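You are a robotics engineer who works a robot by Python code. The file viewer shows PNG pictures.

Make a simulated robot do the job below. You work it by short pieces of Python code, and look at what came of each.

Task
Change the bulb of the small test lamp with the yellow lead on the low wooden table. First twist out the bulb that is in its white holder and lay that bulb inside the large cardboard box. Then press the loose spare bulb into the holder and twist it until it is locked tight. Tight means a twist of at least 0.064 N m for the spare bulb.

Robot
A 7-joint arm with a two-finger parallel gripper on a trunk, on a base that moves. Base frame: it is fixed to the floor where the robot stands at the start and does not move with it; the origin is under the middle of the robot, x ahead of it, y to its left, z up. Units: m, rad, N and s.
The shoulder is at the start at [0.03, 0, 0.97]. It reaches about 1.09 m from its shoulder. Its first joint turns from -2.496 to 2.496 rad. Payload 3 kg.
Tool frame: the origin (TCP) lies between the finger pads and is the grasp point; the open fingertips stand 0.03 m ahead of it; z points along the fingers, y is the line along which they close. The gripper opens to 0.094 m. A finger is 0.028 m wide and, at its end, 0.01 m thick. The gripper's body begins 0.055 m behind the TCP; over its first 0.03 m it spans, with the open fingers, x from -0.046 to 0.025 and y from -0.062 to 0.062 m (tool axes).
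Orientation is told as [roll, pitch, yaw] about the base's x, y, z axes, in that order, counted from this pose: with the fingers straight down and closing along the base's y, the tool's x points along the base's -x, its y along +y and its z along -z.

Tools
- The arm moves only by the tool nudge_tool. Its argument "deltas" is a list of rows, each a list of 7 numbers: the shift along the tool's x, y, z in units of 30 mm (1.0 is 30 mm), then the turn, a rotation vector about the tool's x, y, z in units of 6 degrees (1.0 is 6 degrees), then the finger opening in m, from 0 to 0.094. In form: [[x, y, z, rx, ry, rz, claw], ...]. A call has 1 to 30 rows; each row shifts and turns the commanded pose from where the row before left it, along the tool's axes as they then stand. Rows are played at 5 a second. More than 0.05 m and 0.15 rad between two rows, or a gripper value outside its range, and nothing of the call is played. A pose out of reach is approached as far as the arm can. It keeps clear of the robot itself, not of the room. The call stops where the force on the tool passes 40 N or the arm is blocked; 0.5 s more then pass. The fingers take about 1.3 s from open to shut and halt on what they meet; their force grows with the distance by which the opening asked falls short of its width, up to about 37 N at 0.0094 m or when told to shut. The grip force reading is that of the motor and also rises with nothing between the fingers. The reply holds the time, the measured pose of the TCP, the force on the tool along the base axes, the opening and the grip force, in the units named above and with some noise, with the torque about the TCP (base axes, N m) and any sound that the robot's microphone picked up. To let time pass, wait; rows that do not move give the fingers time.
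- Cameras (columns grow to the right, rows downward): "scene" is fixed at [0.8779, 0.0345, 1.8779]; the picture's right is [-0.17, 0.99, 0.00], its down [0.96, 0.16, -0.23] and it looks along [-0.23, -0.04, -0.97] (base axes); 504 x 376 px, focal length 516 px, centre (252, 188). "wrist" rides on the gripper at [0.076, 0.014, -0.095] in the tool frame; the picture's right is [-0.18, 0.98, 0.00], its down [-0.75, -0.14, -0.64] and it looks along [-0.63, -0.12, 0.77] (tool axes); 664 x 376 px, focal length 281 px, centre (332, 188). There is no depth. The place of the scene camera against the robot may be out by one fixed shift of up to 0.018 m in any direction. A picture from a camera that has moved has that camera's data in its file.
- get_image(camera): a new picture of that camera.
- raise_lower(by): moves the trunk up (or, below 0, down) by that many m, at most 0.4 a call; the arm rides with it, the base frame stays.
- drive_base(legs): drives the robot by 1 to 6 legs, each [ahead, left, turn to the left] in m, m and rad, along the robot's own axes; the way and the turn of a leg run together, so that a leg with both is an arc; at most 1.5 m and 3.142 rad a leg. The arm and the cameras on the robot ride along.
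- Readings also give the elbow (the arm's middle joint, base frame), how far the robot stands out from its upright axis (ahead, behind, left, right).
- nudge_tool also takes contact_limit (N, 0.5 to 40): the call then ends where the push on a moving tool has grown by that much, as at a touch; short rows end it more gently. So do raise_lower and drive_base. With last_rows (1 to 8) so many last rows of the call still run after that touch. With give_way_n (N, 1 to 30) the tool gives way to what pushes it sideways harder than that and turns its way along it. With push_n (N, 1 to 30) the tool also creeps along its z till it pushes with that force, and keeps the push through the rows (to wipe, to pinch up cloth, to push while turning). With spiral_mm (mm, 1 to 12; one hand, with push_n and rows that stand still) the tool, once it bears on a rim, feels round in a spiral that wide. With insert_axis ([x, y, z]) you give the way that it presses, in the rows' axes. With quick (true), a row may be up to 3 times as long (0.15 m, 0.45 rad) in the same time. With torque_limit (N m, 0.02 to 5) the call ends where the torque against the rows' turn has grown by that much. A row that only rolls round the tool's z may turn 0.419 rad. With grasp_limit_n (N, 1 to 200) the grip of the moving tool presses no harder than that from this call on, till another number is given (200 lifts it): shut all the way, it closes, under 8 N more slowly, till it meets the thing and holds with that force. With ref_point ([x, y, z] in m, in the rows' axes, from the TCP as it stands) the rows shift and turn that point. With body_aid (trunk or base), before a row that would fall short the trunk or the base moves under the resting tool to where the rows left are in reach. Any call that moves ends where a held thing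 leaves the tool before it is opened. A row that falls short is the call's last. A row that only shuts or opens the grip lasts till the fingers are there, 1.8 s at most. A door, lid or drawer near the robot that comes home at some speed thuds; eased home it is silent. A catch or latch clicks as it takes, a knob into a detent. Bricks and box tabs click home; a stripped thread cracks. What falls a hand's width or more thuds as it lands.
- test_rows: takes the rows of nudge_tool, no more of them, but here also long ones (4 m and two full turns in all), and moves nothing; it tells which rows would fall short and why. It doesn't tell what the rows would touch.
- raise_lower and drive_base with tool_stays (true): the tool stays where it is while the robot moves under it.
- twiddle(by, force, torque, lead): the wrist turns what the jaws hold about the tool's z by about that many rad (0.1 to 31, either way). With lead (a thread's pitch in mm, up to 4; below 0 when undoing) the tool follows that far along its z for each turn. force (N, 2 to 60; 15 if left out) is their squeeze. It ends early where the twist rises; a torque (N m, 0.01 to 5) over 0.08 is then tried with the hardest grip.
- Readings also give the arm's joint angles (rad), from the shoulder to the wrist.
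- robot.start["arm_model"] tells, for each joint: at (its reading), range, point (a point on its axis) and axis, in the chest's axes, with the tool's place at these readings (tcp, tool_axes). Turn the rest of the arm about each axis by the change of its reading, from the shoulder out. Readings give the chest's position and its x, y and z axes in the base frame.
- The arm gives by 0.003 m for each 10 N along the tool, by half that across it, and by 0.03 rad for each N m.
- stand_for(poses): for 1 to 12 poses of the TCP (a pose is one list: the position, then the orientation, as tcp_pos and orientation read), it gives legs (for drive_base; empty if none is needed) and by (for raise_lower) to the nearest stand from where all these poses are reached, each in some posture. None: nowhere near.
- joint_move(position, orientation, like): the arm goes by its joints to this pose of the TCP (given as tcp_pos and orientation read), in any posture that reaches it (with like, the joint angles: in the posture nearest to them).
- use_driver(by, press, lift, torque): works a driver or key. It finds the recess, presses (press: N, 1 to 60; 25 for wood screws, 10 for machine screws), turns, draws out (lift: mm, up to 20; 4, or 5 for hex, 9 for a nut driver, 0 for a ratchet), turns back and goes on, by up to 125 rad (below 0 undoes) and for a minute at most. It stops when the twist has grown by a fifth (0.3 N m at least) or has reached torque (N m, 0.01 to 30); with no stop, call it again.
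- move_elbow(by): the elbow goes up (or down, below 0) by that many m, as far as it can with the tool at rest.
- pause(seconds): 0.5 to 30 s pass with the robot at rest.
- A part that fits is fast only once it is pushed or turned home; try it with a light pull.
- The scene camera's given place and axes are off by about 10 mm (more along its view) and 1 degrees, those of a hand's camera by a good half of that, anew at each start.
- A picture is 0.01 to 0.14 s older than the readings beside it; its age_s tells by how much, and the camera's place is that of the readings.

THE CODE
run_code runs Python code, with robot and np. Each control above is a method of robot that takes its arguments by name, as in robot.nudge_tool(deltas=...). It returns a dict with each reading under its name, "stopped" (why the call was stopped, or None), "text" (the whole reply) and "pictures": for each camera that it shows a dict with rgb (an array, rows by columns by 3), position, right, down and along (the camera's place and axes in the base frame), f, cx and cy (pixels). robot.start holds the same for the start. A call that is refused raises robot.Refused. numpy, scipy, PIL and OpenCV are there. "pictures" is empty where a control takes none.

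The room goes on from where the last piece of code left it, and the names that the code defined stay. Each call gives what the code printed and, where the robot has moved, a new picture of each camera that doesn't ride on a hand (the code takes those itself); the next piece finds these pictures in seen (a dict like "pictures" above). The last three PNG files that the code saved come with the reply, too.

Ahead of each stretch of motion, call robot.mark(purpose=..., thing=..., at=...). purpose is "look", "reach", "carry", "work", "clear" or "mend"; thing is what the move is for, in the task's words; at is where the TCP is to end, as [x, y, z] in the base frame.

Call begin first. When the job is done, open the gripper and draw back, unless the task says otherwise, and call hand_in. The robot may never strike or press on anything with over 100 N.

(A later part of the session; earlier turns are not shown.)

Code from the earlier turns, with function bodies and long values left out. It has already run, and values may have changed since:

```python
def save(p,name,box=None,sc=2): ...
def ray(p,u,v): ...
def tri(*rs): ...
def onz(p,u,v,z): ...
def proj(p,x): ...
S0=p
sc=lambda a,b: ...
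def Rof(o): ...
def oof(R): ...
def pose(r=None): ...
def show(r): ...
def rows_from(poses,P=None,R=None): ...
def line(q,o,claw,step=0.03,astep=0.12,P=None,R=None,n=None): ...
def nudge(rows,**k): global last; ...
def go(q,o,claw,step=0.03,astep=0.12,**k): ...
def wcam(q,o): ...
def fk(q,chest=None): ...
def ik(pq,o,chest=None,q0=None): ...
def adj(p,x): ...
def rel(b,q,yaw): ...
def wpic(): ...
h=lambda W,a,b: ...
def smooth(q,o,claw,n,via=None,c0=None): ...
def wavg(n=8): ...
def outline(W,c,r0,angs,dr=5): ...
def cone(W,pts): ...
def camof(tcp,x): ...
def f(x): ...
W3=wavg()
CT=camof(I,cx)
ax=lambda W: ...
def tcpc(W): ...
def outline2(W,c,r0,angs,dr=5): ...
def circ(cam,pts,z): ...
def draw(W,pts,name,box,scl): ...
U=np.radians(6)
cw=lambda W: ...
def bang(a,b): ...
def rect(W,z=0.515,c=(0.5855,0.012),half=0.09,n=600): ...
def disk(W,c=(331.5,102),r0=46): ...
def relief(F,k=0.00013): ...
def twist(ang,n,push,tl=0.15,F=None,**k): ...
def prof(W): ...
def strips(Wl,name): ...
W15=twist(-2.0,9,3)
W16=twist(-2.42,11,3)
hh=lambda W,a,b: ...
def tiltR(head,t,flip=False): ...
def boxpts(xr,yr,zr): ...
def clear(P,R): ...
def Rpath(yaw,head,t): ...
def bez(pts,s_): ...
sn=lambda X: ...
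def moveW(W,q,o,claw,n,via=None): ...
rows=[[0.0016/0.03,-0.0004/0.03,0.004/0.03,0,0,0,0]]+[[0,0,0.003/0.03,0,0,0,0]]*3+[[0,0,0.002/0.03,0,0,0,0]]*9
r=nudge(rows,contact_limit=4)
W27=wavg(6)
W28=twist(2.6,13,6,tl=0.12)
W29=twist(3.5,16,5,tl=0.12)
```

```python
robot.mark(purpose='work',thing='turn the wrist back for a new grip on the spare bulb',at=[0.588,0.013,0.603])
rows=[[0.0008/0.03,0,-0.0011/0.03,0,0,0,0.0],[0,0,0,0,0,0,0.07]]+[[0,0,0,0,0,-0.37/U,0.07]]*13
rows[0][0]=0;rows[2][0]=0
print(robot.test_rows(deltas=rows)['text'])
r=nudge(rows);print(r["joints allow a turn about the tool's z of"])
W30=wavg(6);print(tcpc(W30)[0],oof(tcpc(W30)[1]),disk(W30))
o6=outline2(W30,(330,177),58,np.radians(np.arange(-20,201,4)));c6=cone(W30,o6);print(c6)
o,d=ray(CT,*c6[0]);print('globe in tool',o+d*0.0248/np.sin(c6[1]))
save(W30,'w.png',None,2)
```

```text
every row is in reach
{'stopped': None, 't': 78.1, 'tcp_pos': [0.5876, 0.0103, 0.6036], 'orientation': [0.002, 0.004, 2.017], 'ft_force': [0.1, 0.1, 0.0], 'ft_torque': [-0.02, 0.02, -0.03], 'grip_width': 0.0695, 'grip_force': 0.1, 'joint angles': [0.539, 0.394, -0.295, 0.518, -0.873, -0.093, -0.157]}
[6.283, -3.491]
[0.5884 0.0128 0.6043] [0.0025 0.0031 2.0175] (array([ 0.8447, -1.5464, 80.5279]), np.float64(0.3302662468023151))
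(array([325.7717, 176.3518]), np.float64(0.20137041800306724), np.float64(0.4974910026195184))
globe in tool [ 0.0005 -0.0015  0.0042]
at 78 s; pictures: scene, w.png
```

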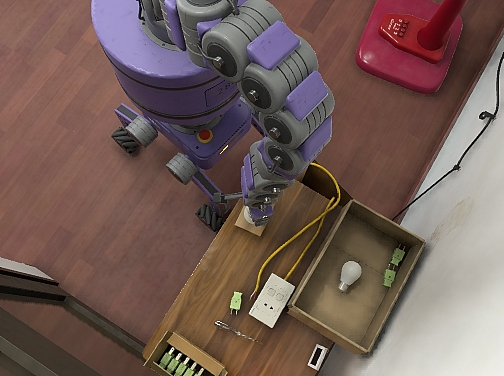

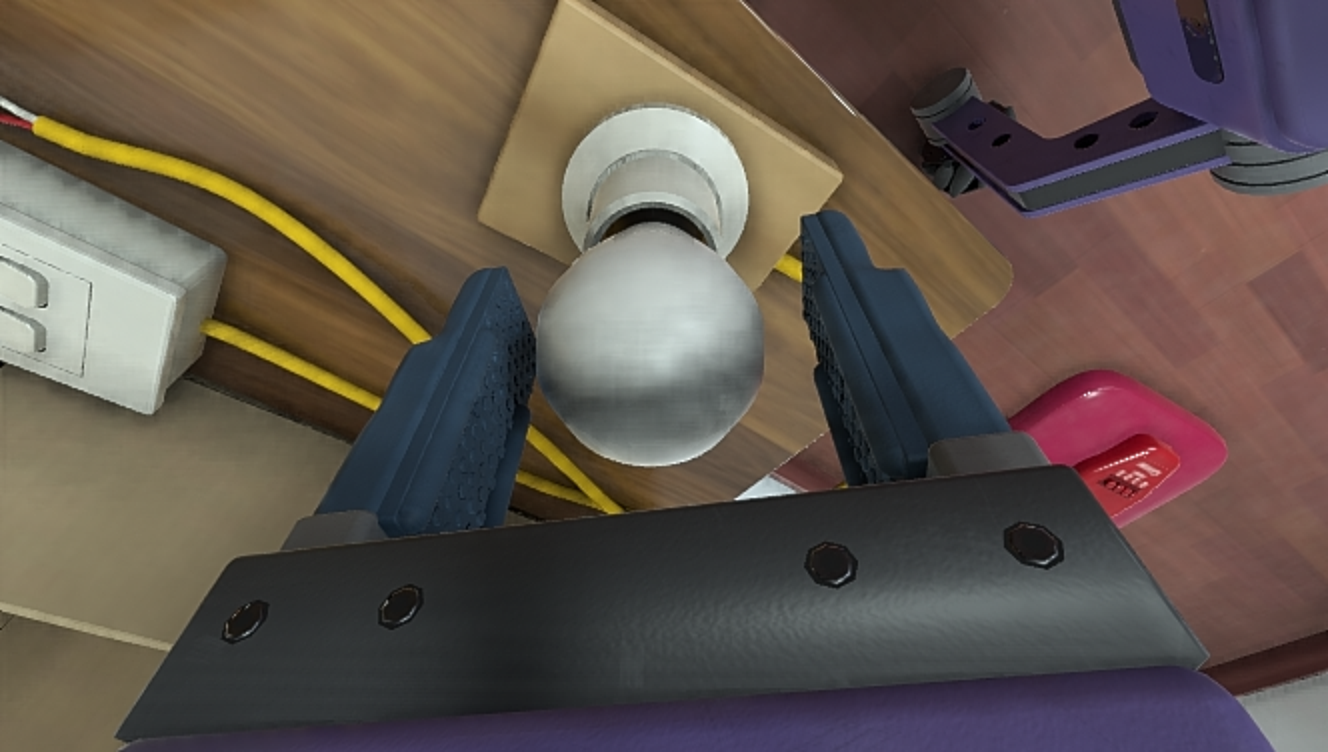

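```python
robot.mark(purpose='work',thing='twist the spare bulb tight in the white holder',at=[0.589,0.013,0.602])
r=nudge([[0.0007/0.03,-0.0016/0.03,0,0,0,0,0.058],[0]*7],grasp_limit_n=20)
W31=wavg(6);print(tcpc(W31)[0],oof(tcpc(W31)[1]),disk(W31))
W32=twist(2.4,15,9,tl=0.07)
save(np.hstack([rect(W3),rect(W31),rect(W32)]),'a.png',None,0.8)
```

```text
{'stopped': None, 't': 79.7, 'tcp_pos': [0.5908, 0.0116, 0.6034], 'orientation': [0.0, 0.005, 2.012], 'ft_force': [0.7, 1.8, 0.9], 'ft_torque': [0.02, -0.04, -0.01], 'grip_width': 0.0484, 'grip_force': 17.1, 'joint angles': [0.541, 0.394, -0.297, 0.518, -0.867, -0.091, -0.155]}
[0.5905 0.0141 0.6032] [0.0003 0.0047 2.013 ] (array([ 0.5134,  0.1446, 80.5611]), np.float64(0.11280213492174583))
{'stopped': None, 't': 83.0, 'tcp_pos': [0.5899, 0.0113, 0.6017], 'orientation': [-0.003, -0.002, -0.38], 'ft_force': [-0.1, -1.0, 11.5], 'ft_torque': [0.09, -0.13, 0.01], 'grip_width': 0.0483, 'grip_force': 17.9, 'joint angles': [0.365, 0.401, 0.049, 0.522, 0.236, -0.052, 0.682]}
{"joints allow a turn about the tool's z of": [3.84, -5.934]}
[0.5888 0.0107 0.6019] [-0.0033  0.001  -0.3793] (array([ 1.0437,  0.1565, 79.0488]), np.float64(0.10281156674257202))
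at 83 s; pictures: scene, a.png
```

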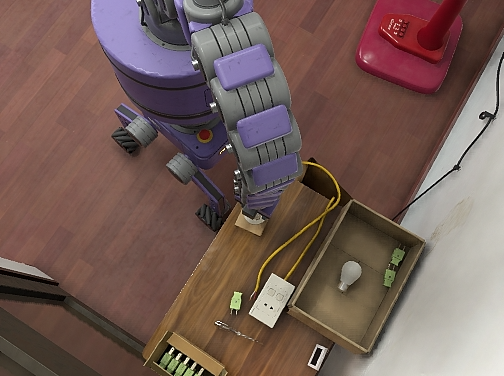

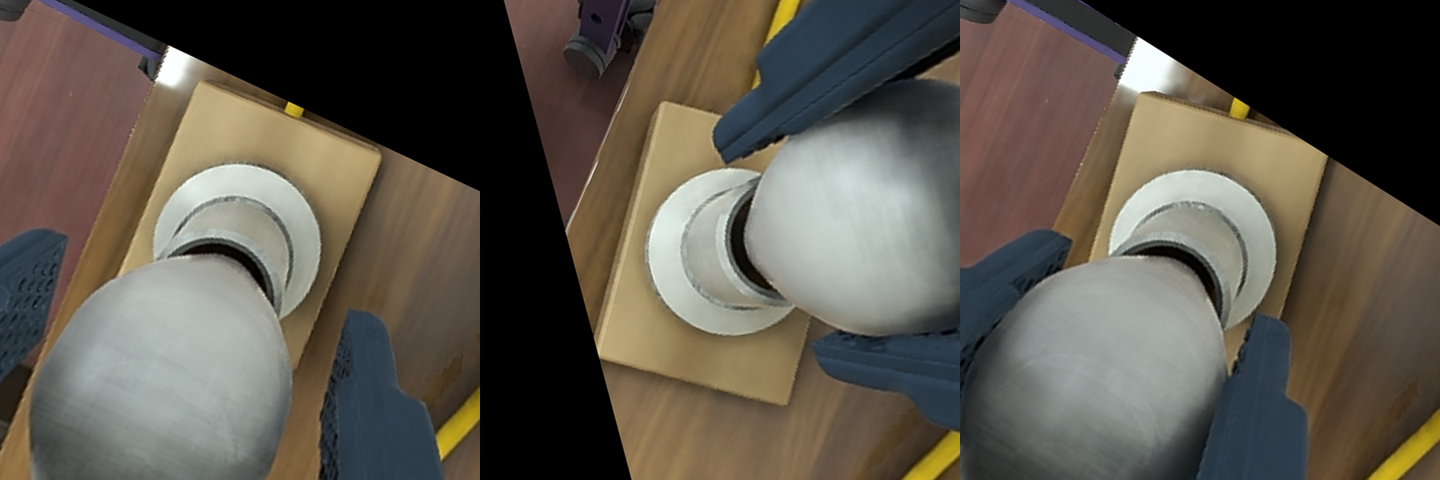

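```python
W33=twist(1.15,20,13,tl=0.08)
save(np.hstack([rect(W32),rect(W33)]),'a.png',None,0.8)
```

```text
{'stopped': 'stopped in row 15: the torque grew by the amount asked; the commanded pose is now the measured one', 't': 86.9, 'tcp_pos': [0.5902, 0.0113, 0.6012], 'orientation': [0.0, -0.002, -1.182], 'ft_force': [-0.9, -1.1, 1.1], 'ft_torque': [0.0, -0.04, -0.03], 'grip_width': 0.0483, 'grip_force': 18.5, 'joint angles': [0.311, 0.4, 0.157, 0.522, 0.613, -0.066, 0.965]}
{"joints allow a turn about the tool's z of": [3.142, -6.283], 'stopped in row 15': 'the torque grew by the amount asked; the commanded pose is now the measured one'}
[0.5905 0.0129 0.6017] [-0.0009 -0.0033 -1.1815] (array([ 1.0081,  0.0395, 78.7369]), np.float64(0.06794048861236354))
at 87 s; pictures: scene, a.png
```

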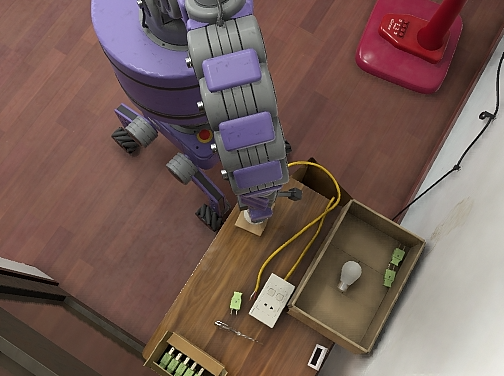

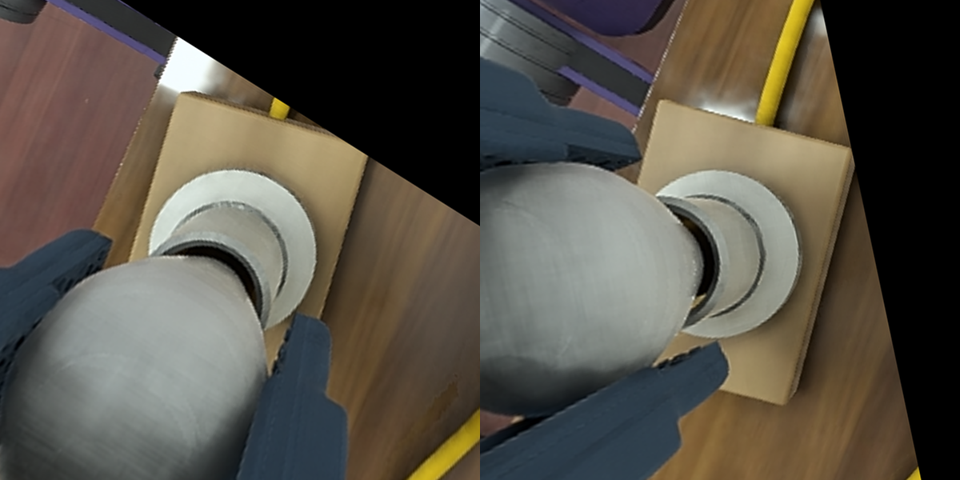

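```python
r=nudge([[0]*7]*4+[[0,0,0,0,0,0.025/U,0]]*2,push_n=13,torque_limit=0.18)
T=[r['ft_torque'][2]]
for i in range(3):
    r=robot.pause(seconds=0.5);last=r;T.append(r['ft_torque'][2]);print(r['ft_force'],r['ft_torque'],{k:v for k,v in r.items() if k not in robot.start and k!='pictures'})
print(T,np.mean(T))
W34=wavg(6);print(tcpc(W34)[0],oof(tcpc(W34)[1]),disk(W34))
save(np.hstack([rect(W33),rect(W34)]),'a.png',None,0.8)
```

```text
{'stopped': None, 't': 88.3, 'tcp_pos': [0.5898, 0.0116, 0.6002], 'orientation': [0.0, -0.002, -1.222], 'ft_force': [-0.6, -1.4, 12.7], 'ft_torque': [0.02, 0.06, 0.1], 'grip_width': 0.0483, 'grip_force': 18.1, 'joint angles': [0.305, 0.401, 0.162, 0.52, 0.63, -0.066, 0.979]}
[0.7, -1.3, 13.2] [0.03, 0.0, 0.08] {'mean force': [0.44, -1.41, 13.45]}
[1.3, -0.4, 13.7] [0.03, 0.01, 0.08] {'mean force': [0.17, -1.51, 12.94]}
[0.5, -0.9, 13.4] [0.01, 0.03, 0.06] {'mean force': [0.62, -1.29, 13.61]}
[0.1, 0.08, 0.08, 0.06] 0.08
[0.5878 0.0126 0.6022] [ 0.0007 -0.0047 -1.2242] (array([ 1.01  ,  0.026 , 78.6121]), np.float64(0.0737932327684641))
at 90 s; pictures: scene, a.png
```

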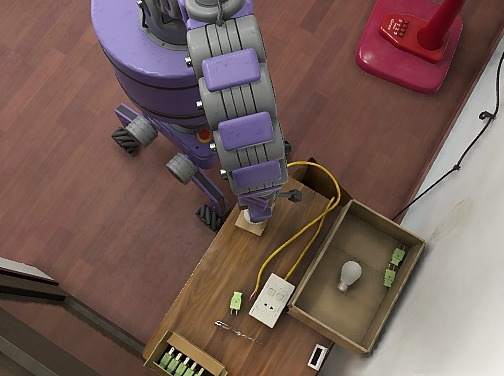

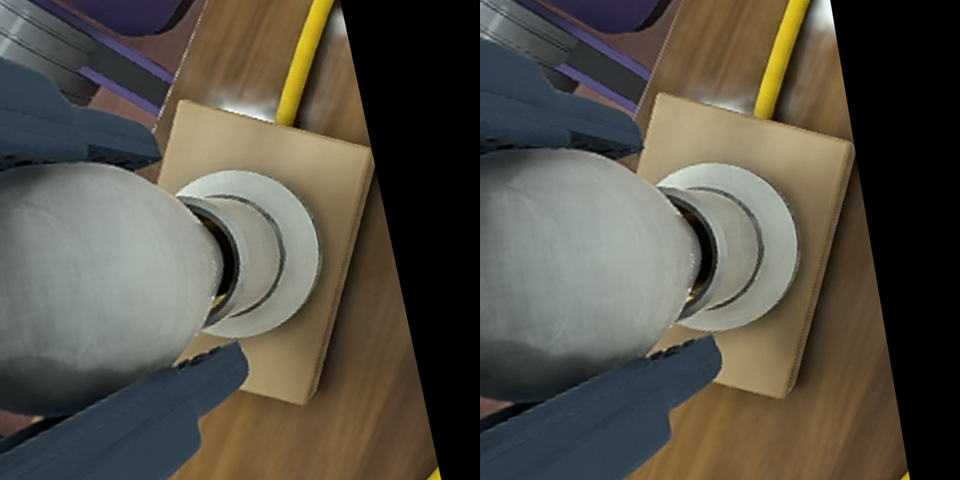

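```python
r=nudge([[0,0,0,0,0,0.025/U,0]]*3,push_n=13,torque_limit=0.12)
T=[r['ft_torque'][2]]
for i in range(2):
    r=robot.pause(seconds=0.5);last=r;T.append(r['ft_torque'][2]);print(r['ft_force'],r['ft_torque'],{k:v for k,v in r.items() if k not in robot.start and k!='pictures'})
print(T,np.mean(T))
W35=wavg(6);print(tcpc(W35)[0],oof(tcpc(W35)[1]),disk(W35))
save(np.hstack([rect(W34),rect(W35)]),'a.png',None,0.8)
```

```text
{'stopped': None, 't': 90.7, 'tcp_pos': [0.5898, 0.0116, 0.6002], 'orientation': [0.0, -0.004, -1.296], 'ft_force': [0.3, -1.4, 13.0], 'ft_torque': [-0.05, 0.02, 0.13], 'grip_width': 0.0483, 'grip_force': 18.1, 'joint angles': [0.298, 0.401, 0.176, 0.52, 0.665, -0.07, 1.004]}
[0.3, -2.2, 13.6] [0.02, 0.02, 0.09] {'mean force': [0.68, -1.34, 13.44]}
[-0.5, -1.3, 12.4] [-0.02, 0.01, 0.12] {'mean force': [0.47, -1.0, 13.64]}
[0.13, 0.09, 0.12] 0.11333333333333333
[0.5875 0.011  0.602 ] [ 0.0006 -0.0027 -1.3016] (array([ 1.0579,  0.0126, 78.4893]), np.float64(0.07157150272298954))
at 92 s; pictures: scene, a.png
```

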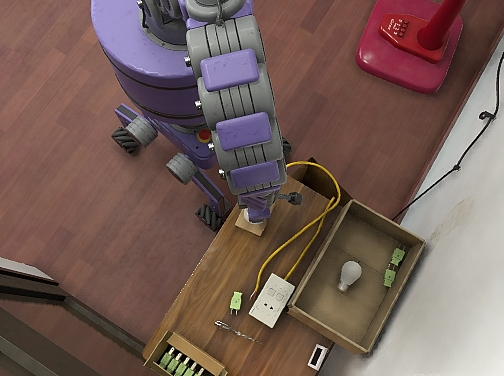

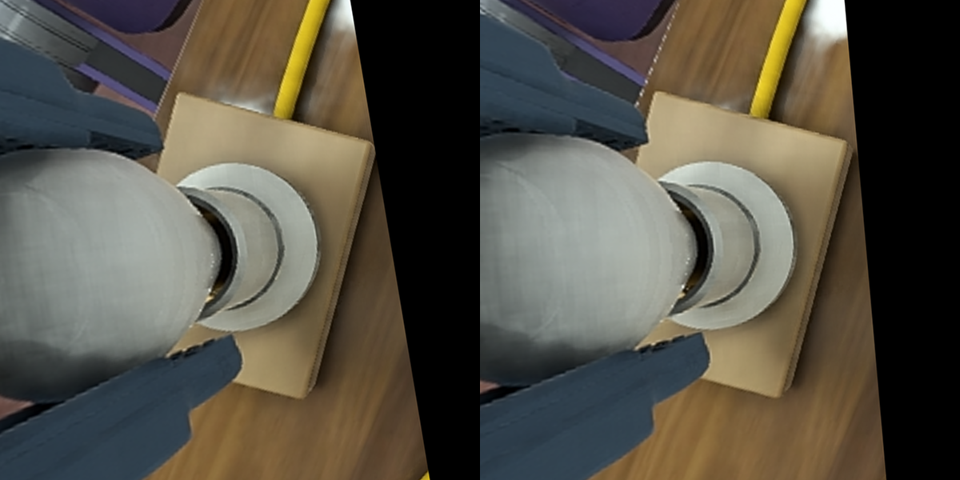

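```python
robot.mark(purpose='clear',thing='spare bulb in the white holder',at=[0.62,-0.06,0.76])
r=nudge([[0,0,-0.0036/0.03,0,0,0,0.0],[0,0,0,0,0,0,0.075]])
P,R=pose();q=np.array([0.63,-0.07,0.76]);n=9;ps=[]
for k in range(1,n+1):
    u=k/n;u=0.5*u+0.5*(3*u*u-2*u**3)
    ps.append((bez([P,P+[0,0,0.08],P+[0,0,0.14],P+[0,0,0.16],q],u),R,min(0.094,0.075+0.008*k)))
rows=rows_from(ps);tr=robot.test_rows(deltas=rows)['text'];print(tr,[np.round(x[0]-P,3) for x in ps[:3]])
if tr=='every row is in reach':
    r=nudge(rows)
W36=wavg(4);save(W36,'w.png',None,2)
S1=robot.get_image(camera='scene')['pictures']['scene']
save(np.hstack([S0['rgb'][150:376,135:435],S1['rgb'][150:376,135:435]]),'a.png',None,2.6)
```

```text
{'stopped': None, 't': 92.6, 'tcp_pos': [0.5897, 0.0122, 0.6012], 'orientation': [-0.002, -0.003, -1.301], 'ft_force': [-0.2, 0.4, 0.3], 'ft_torque': [-0.02, -0.02, 0.0], 'grip_width': 0.0755, 'grip_force': 0.0, 'joint angles': [0.298, 0.401, 0.175, 0.52, 0.668, -0.068, 1.005]}
every row is in reach [array([ 0.   , -0.   ,  0.023]), array([ 0.   , -0.   ,  0.052]), array([ 0.   , -0.001,  0.082])]
{'stopped': None, 't': 94.9, 'tcp_pos': [0.6295, -0.0707, 0.7617], 'orientation': [0.001, 0.0, -1.302], 'ft_force': [-0.5, -0.4, 0.4], 'ft_torque': [-0.03, -0.01, 0.02], 'grip_width': 0.0938, 'grip_force': 0.0, 'joint angles': [0.648, 0.239, -0.063, 0.578, 0.747, 0.047, 0.986]}
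at 95 s; pictures: scene, w.png, a.png
```

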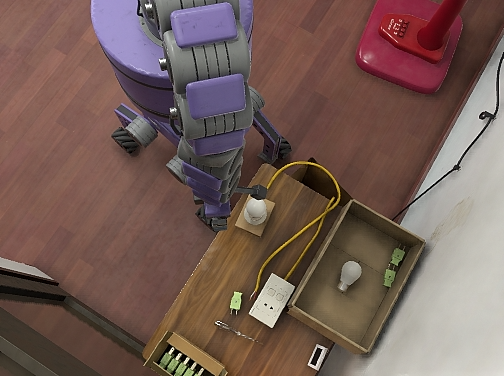

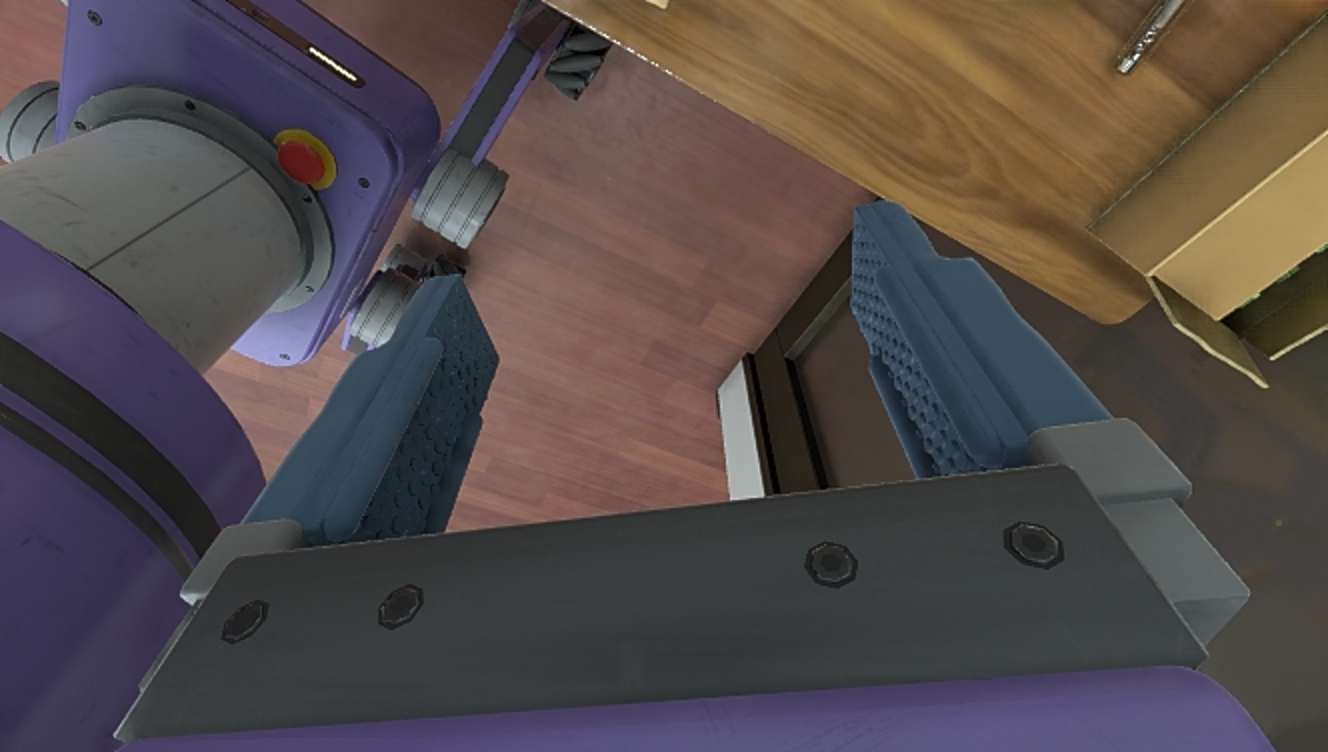

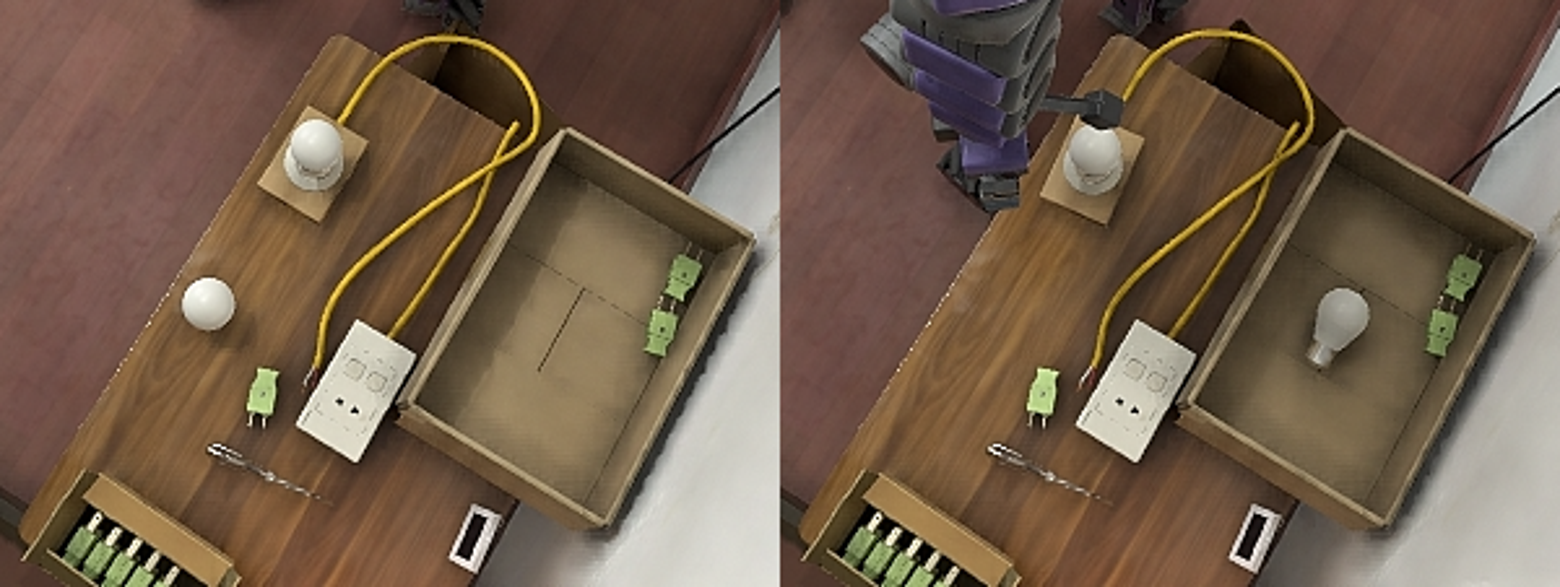

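Request:
hand_in()

```text
Handed in.
```

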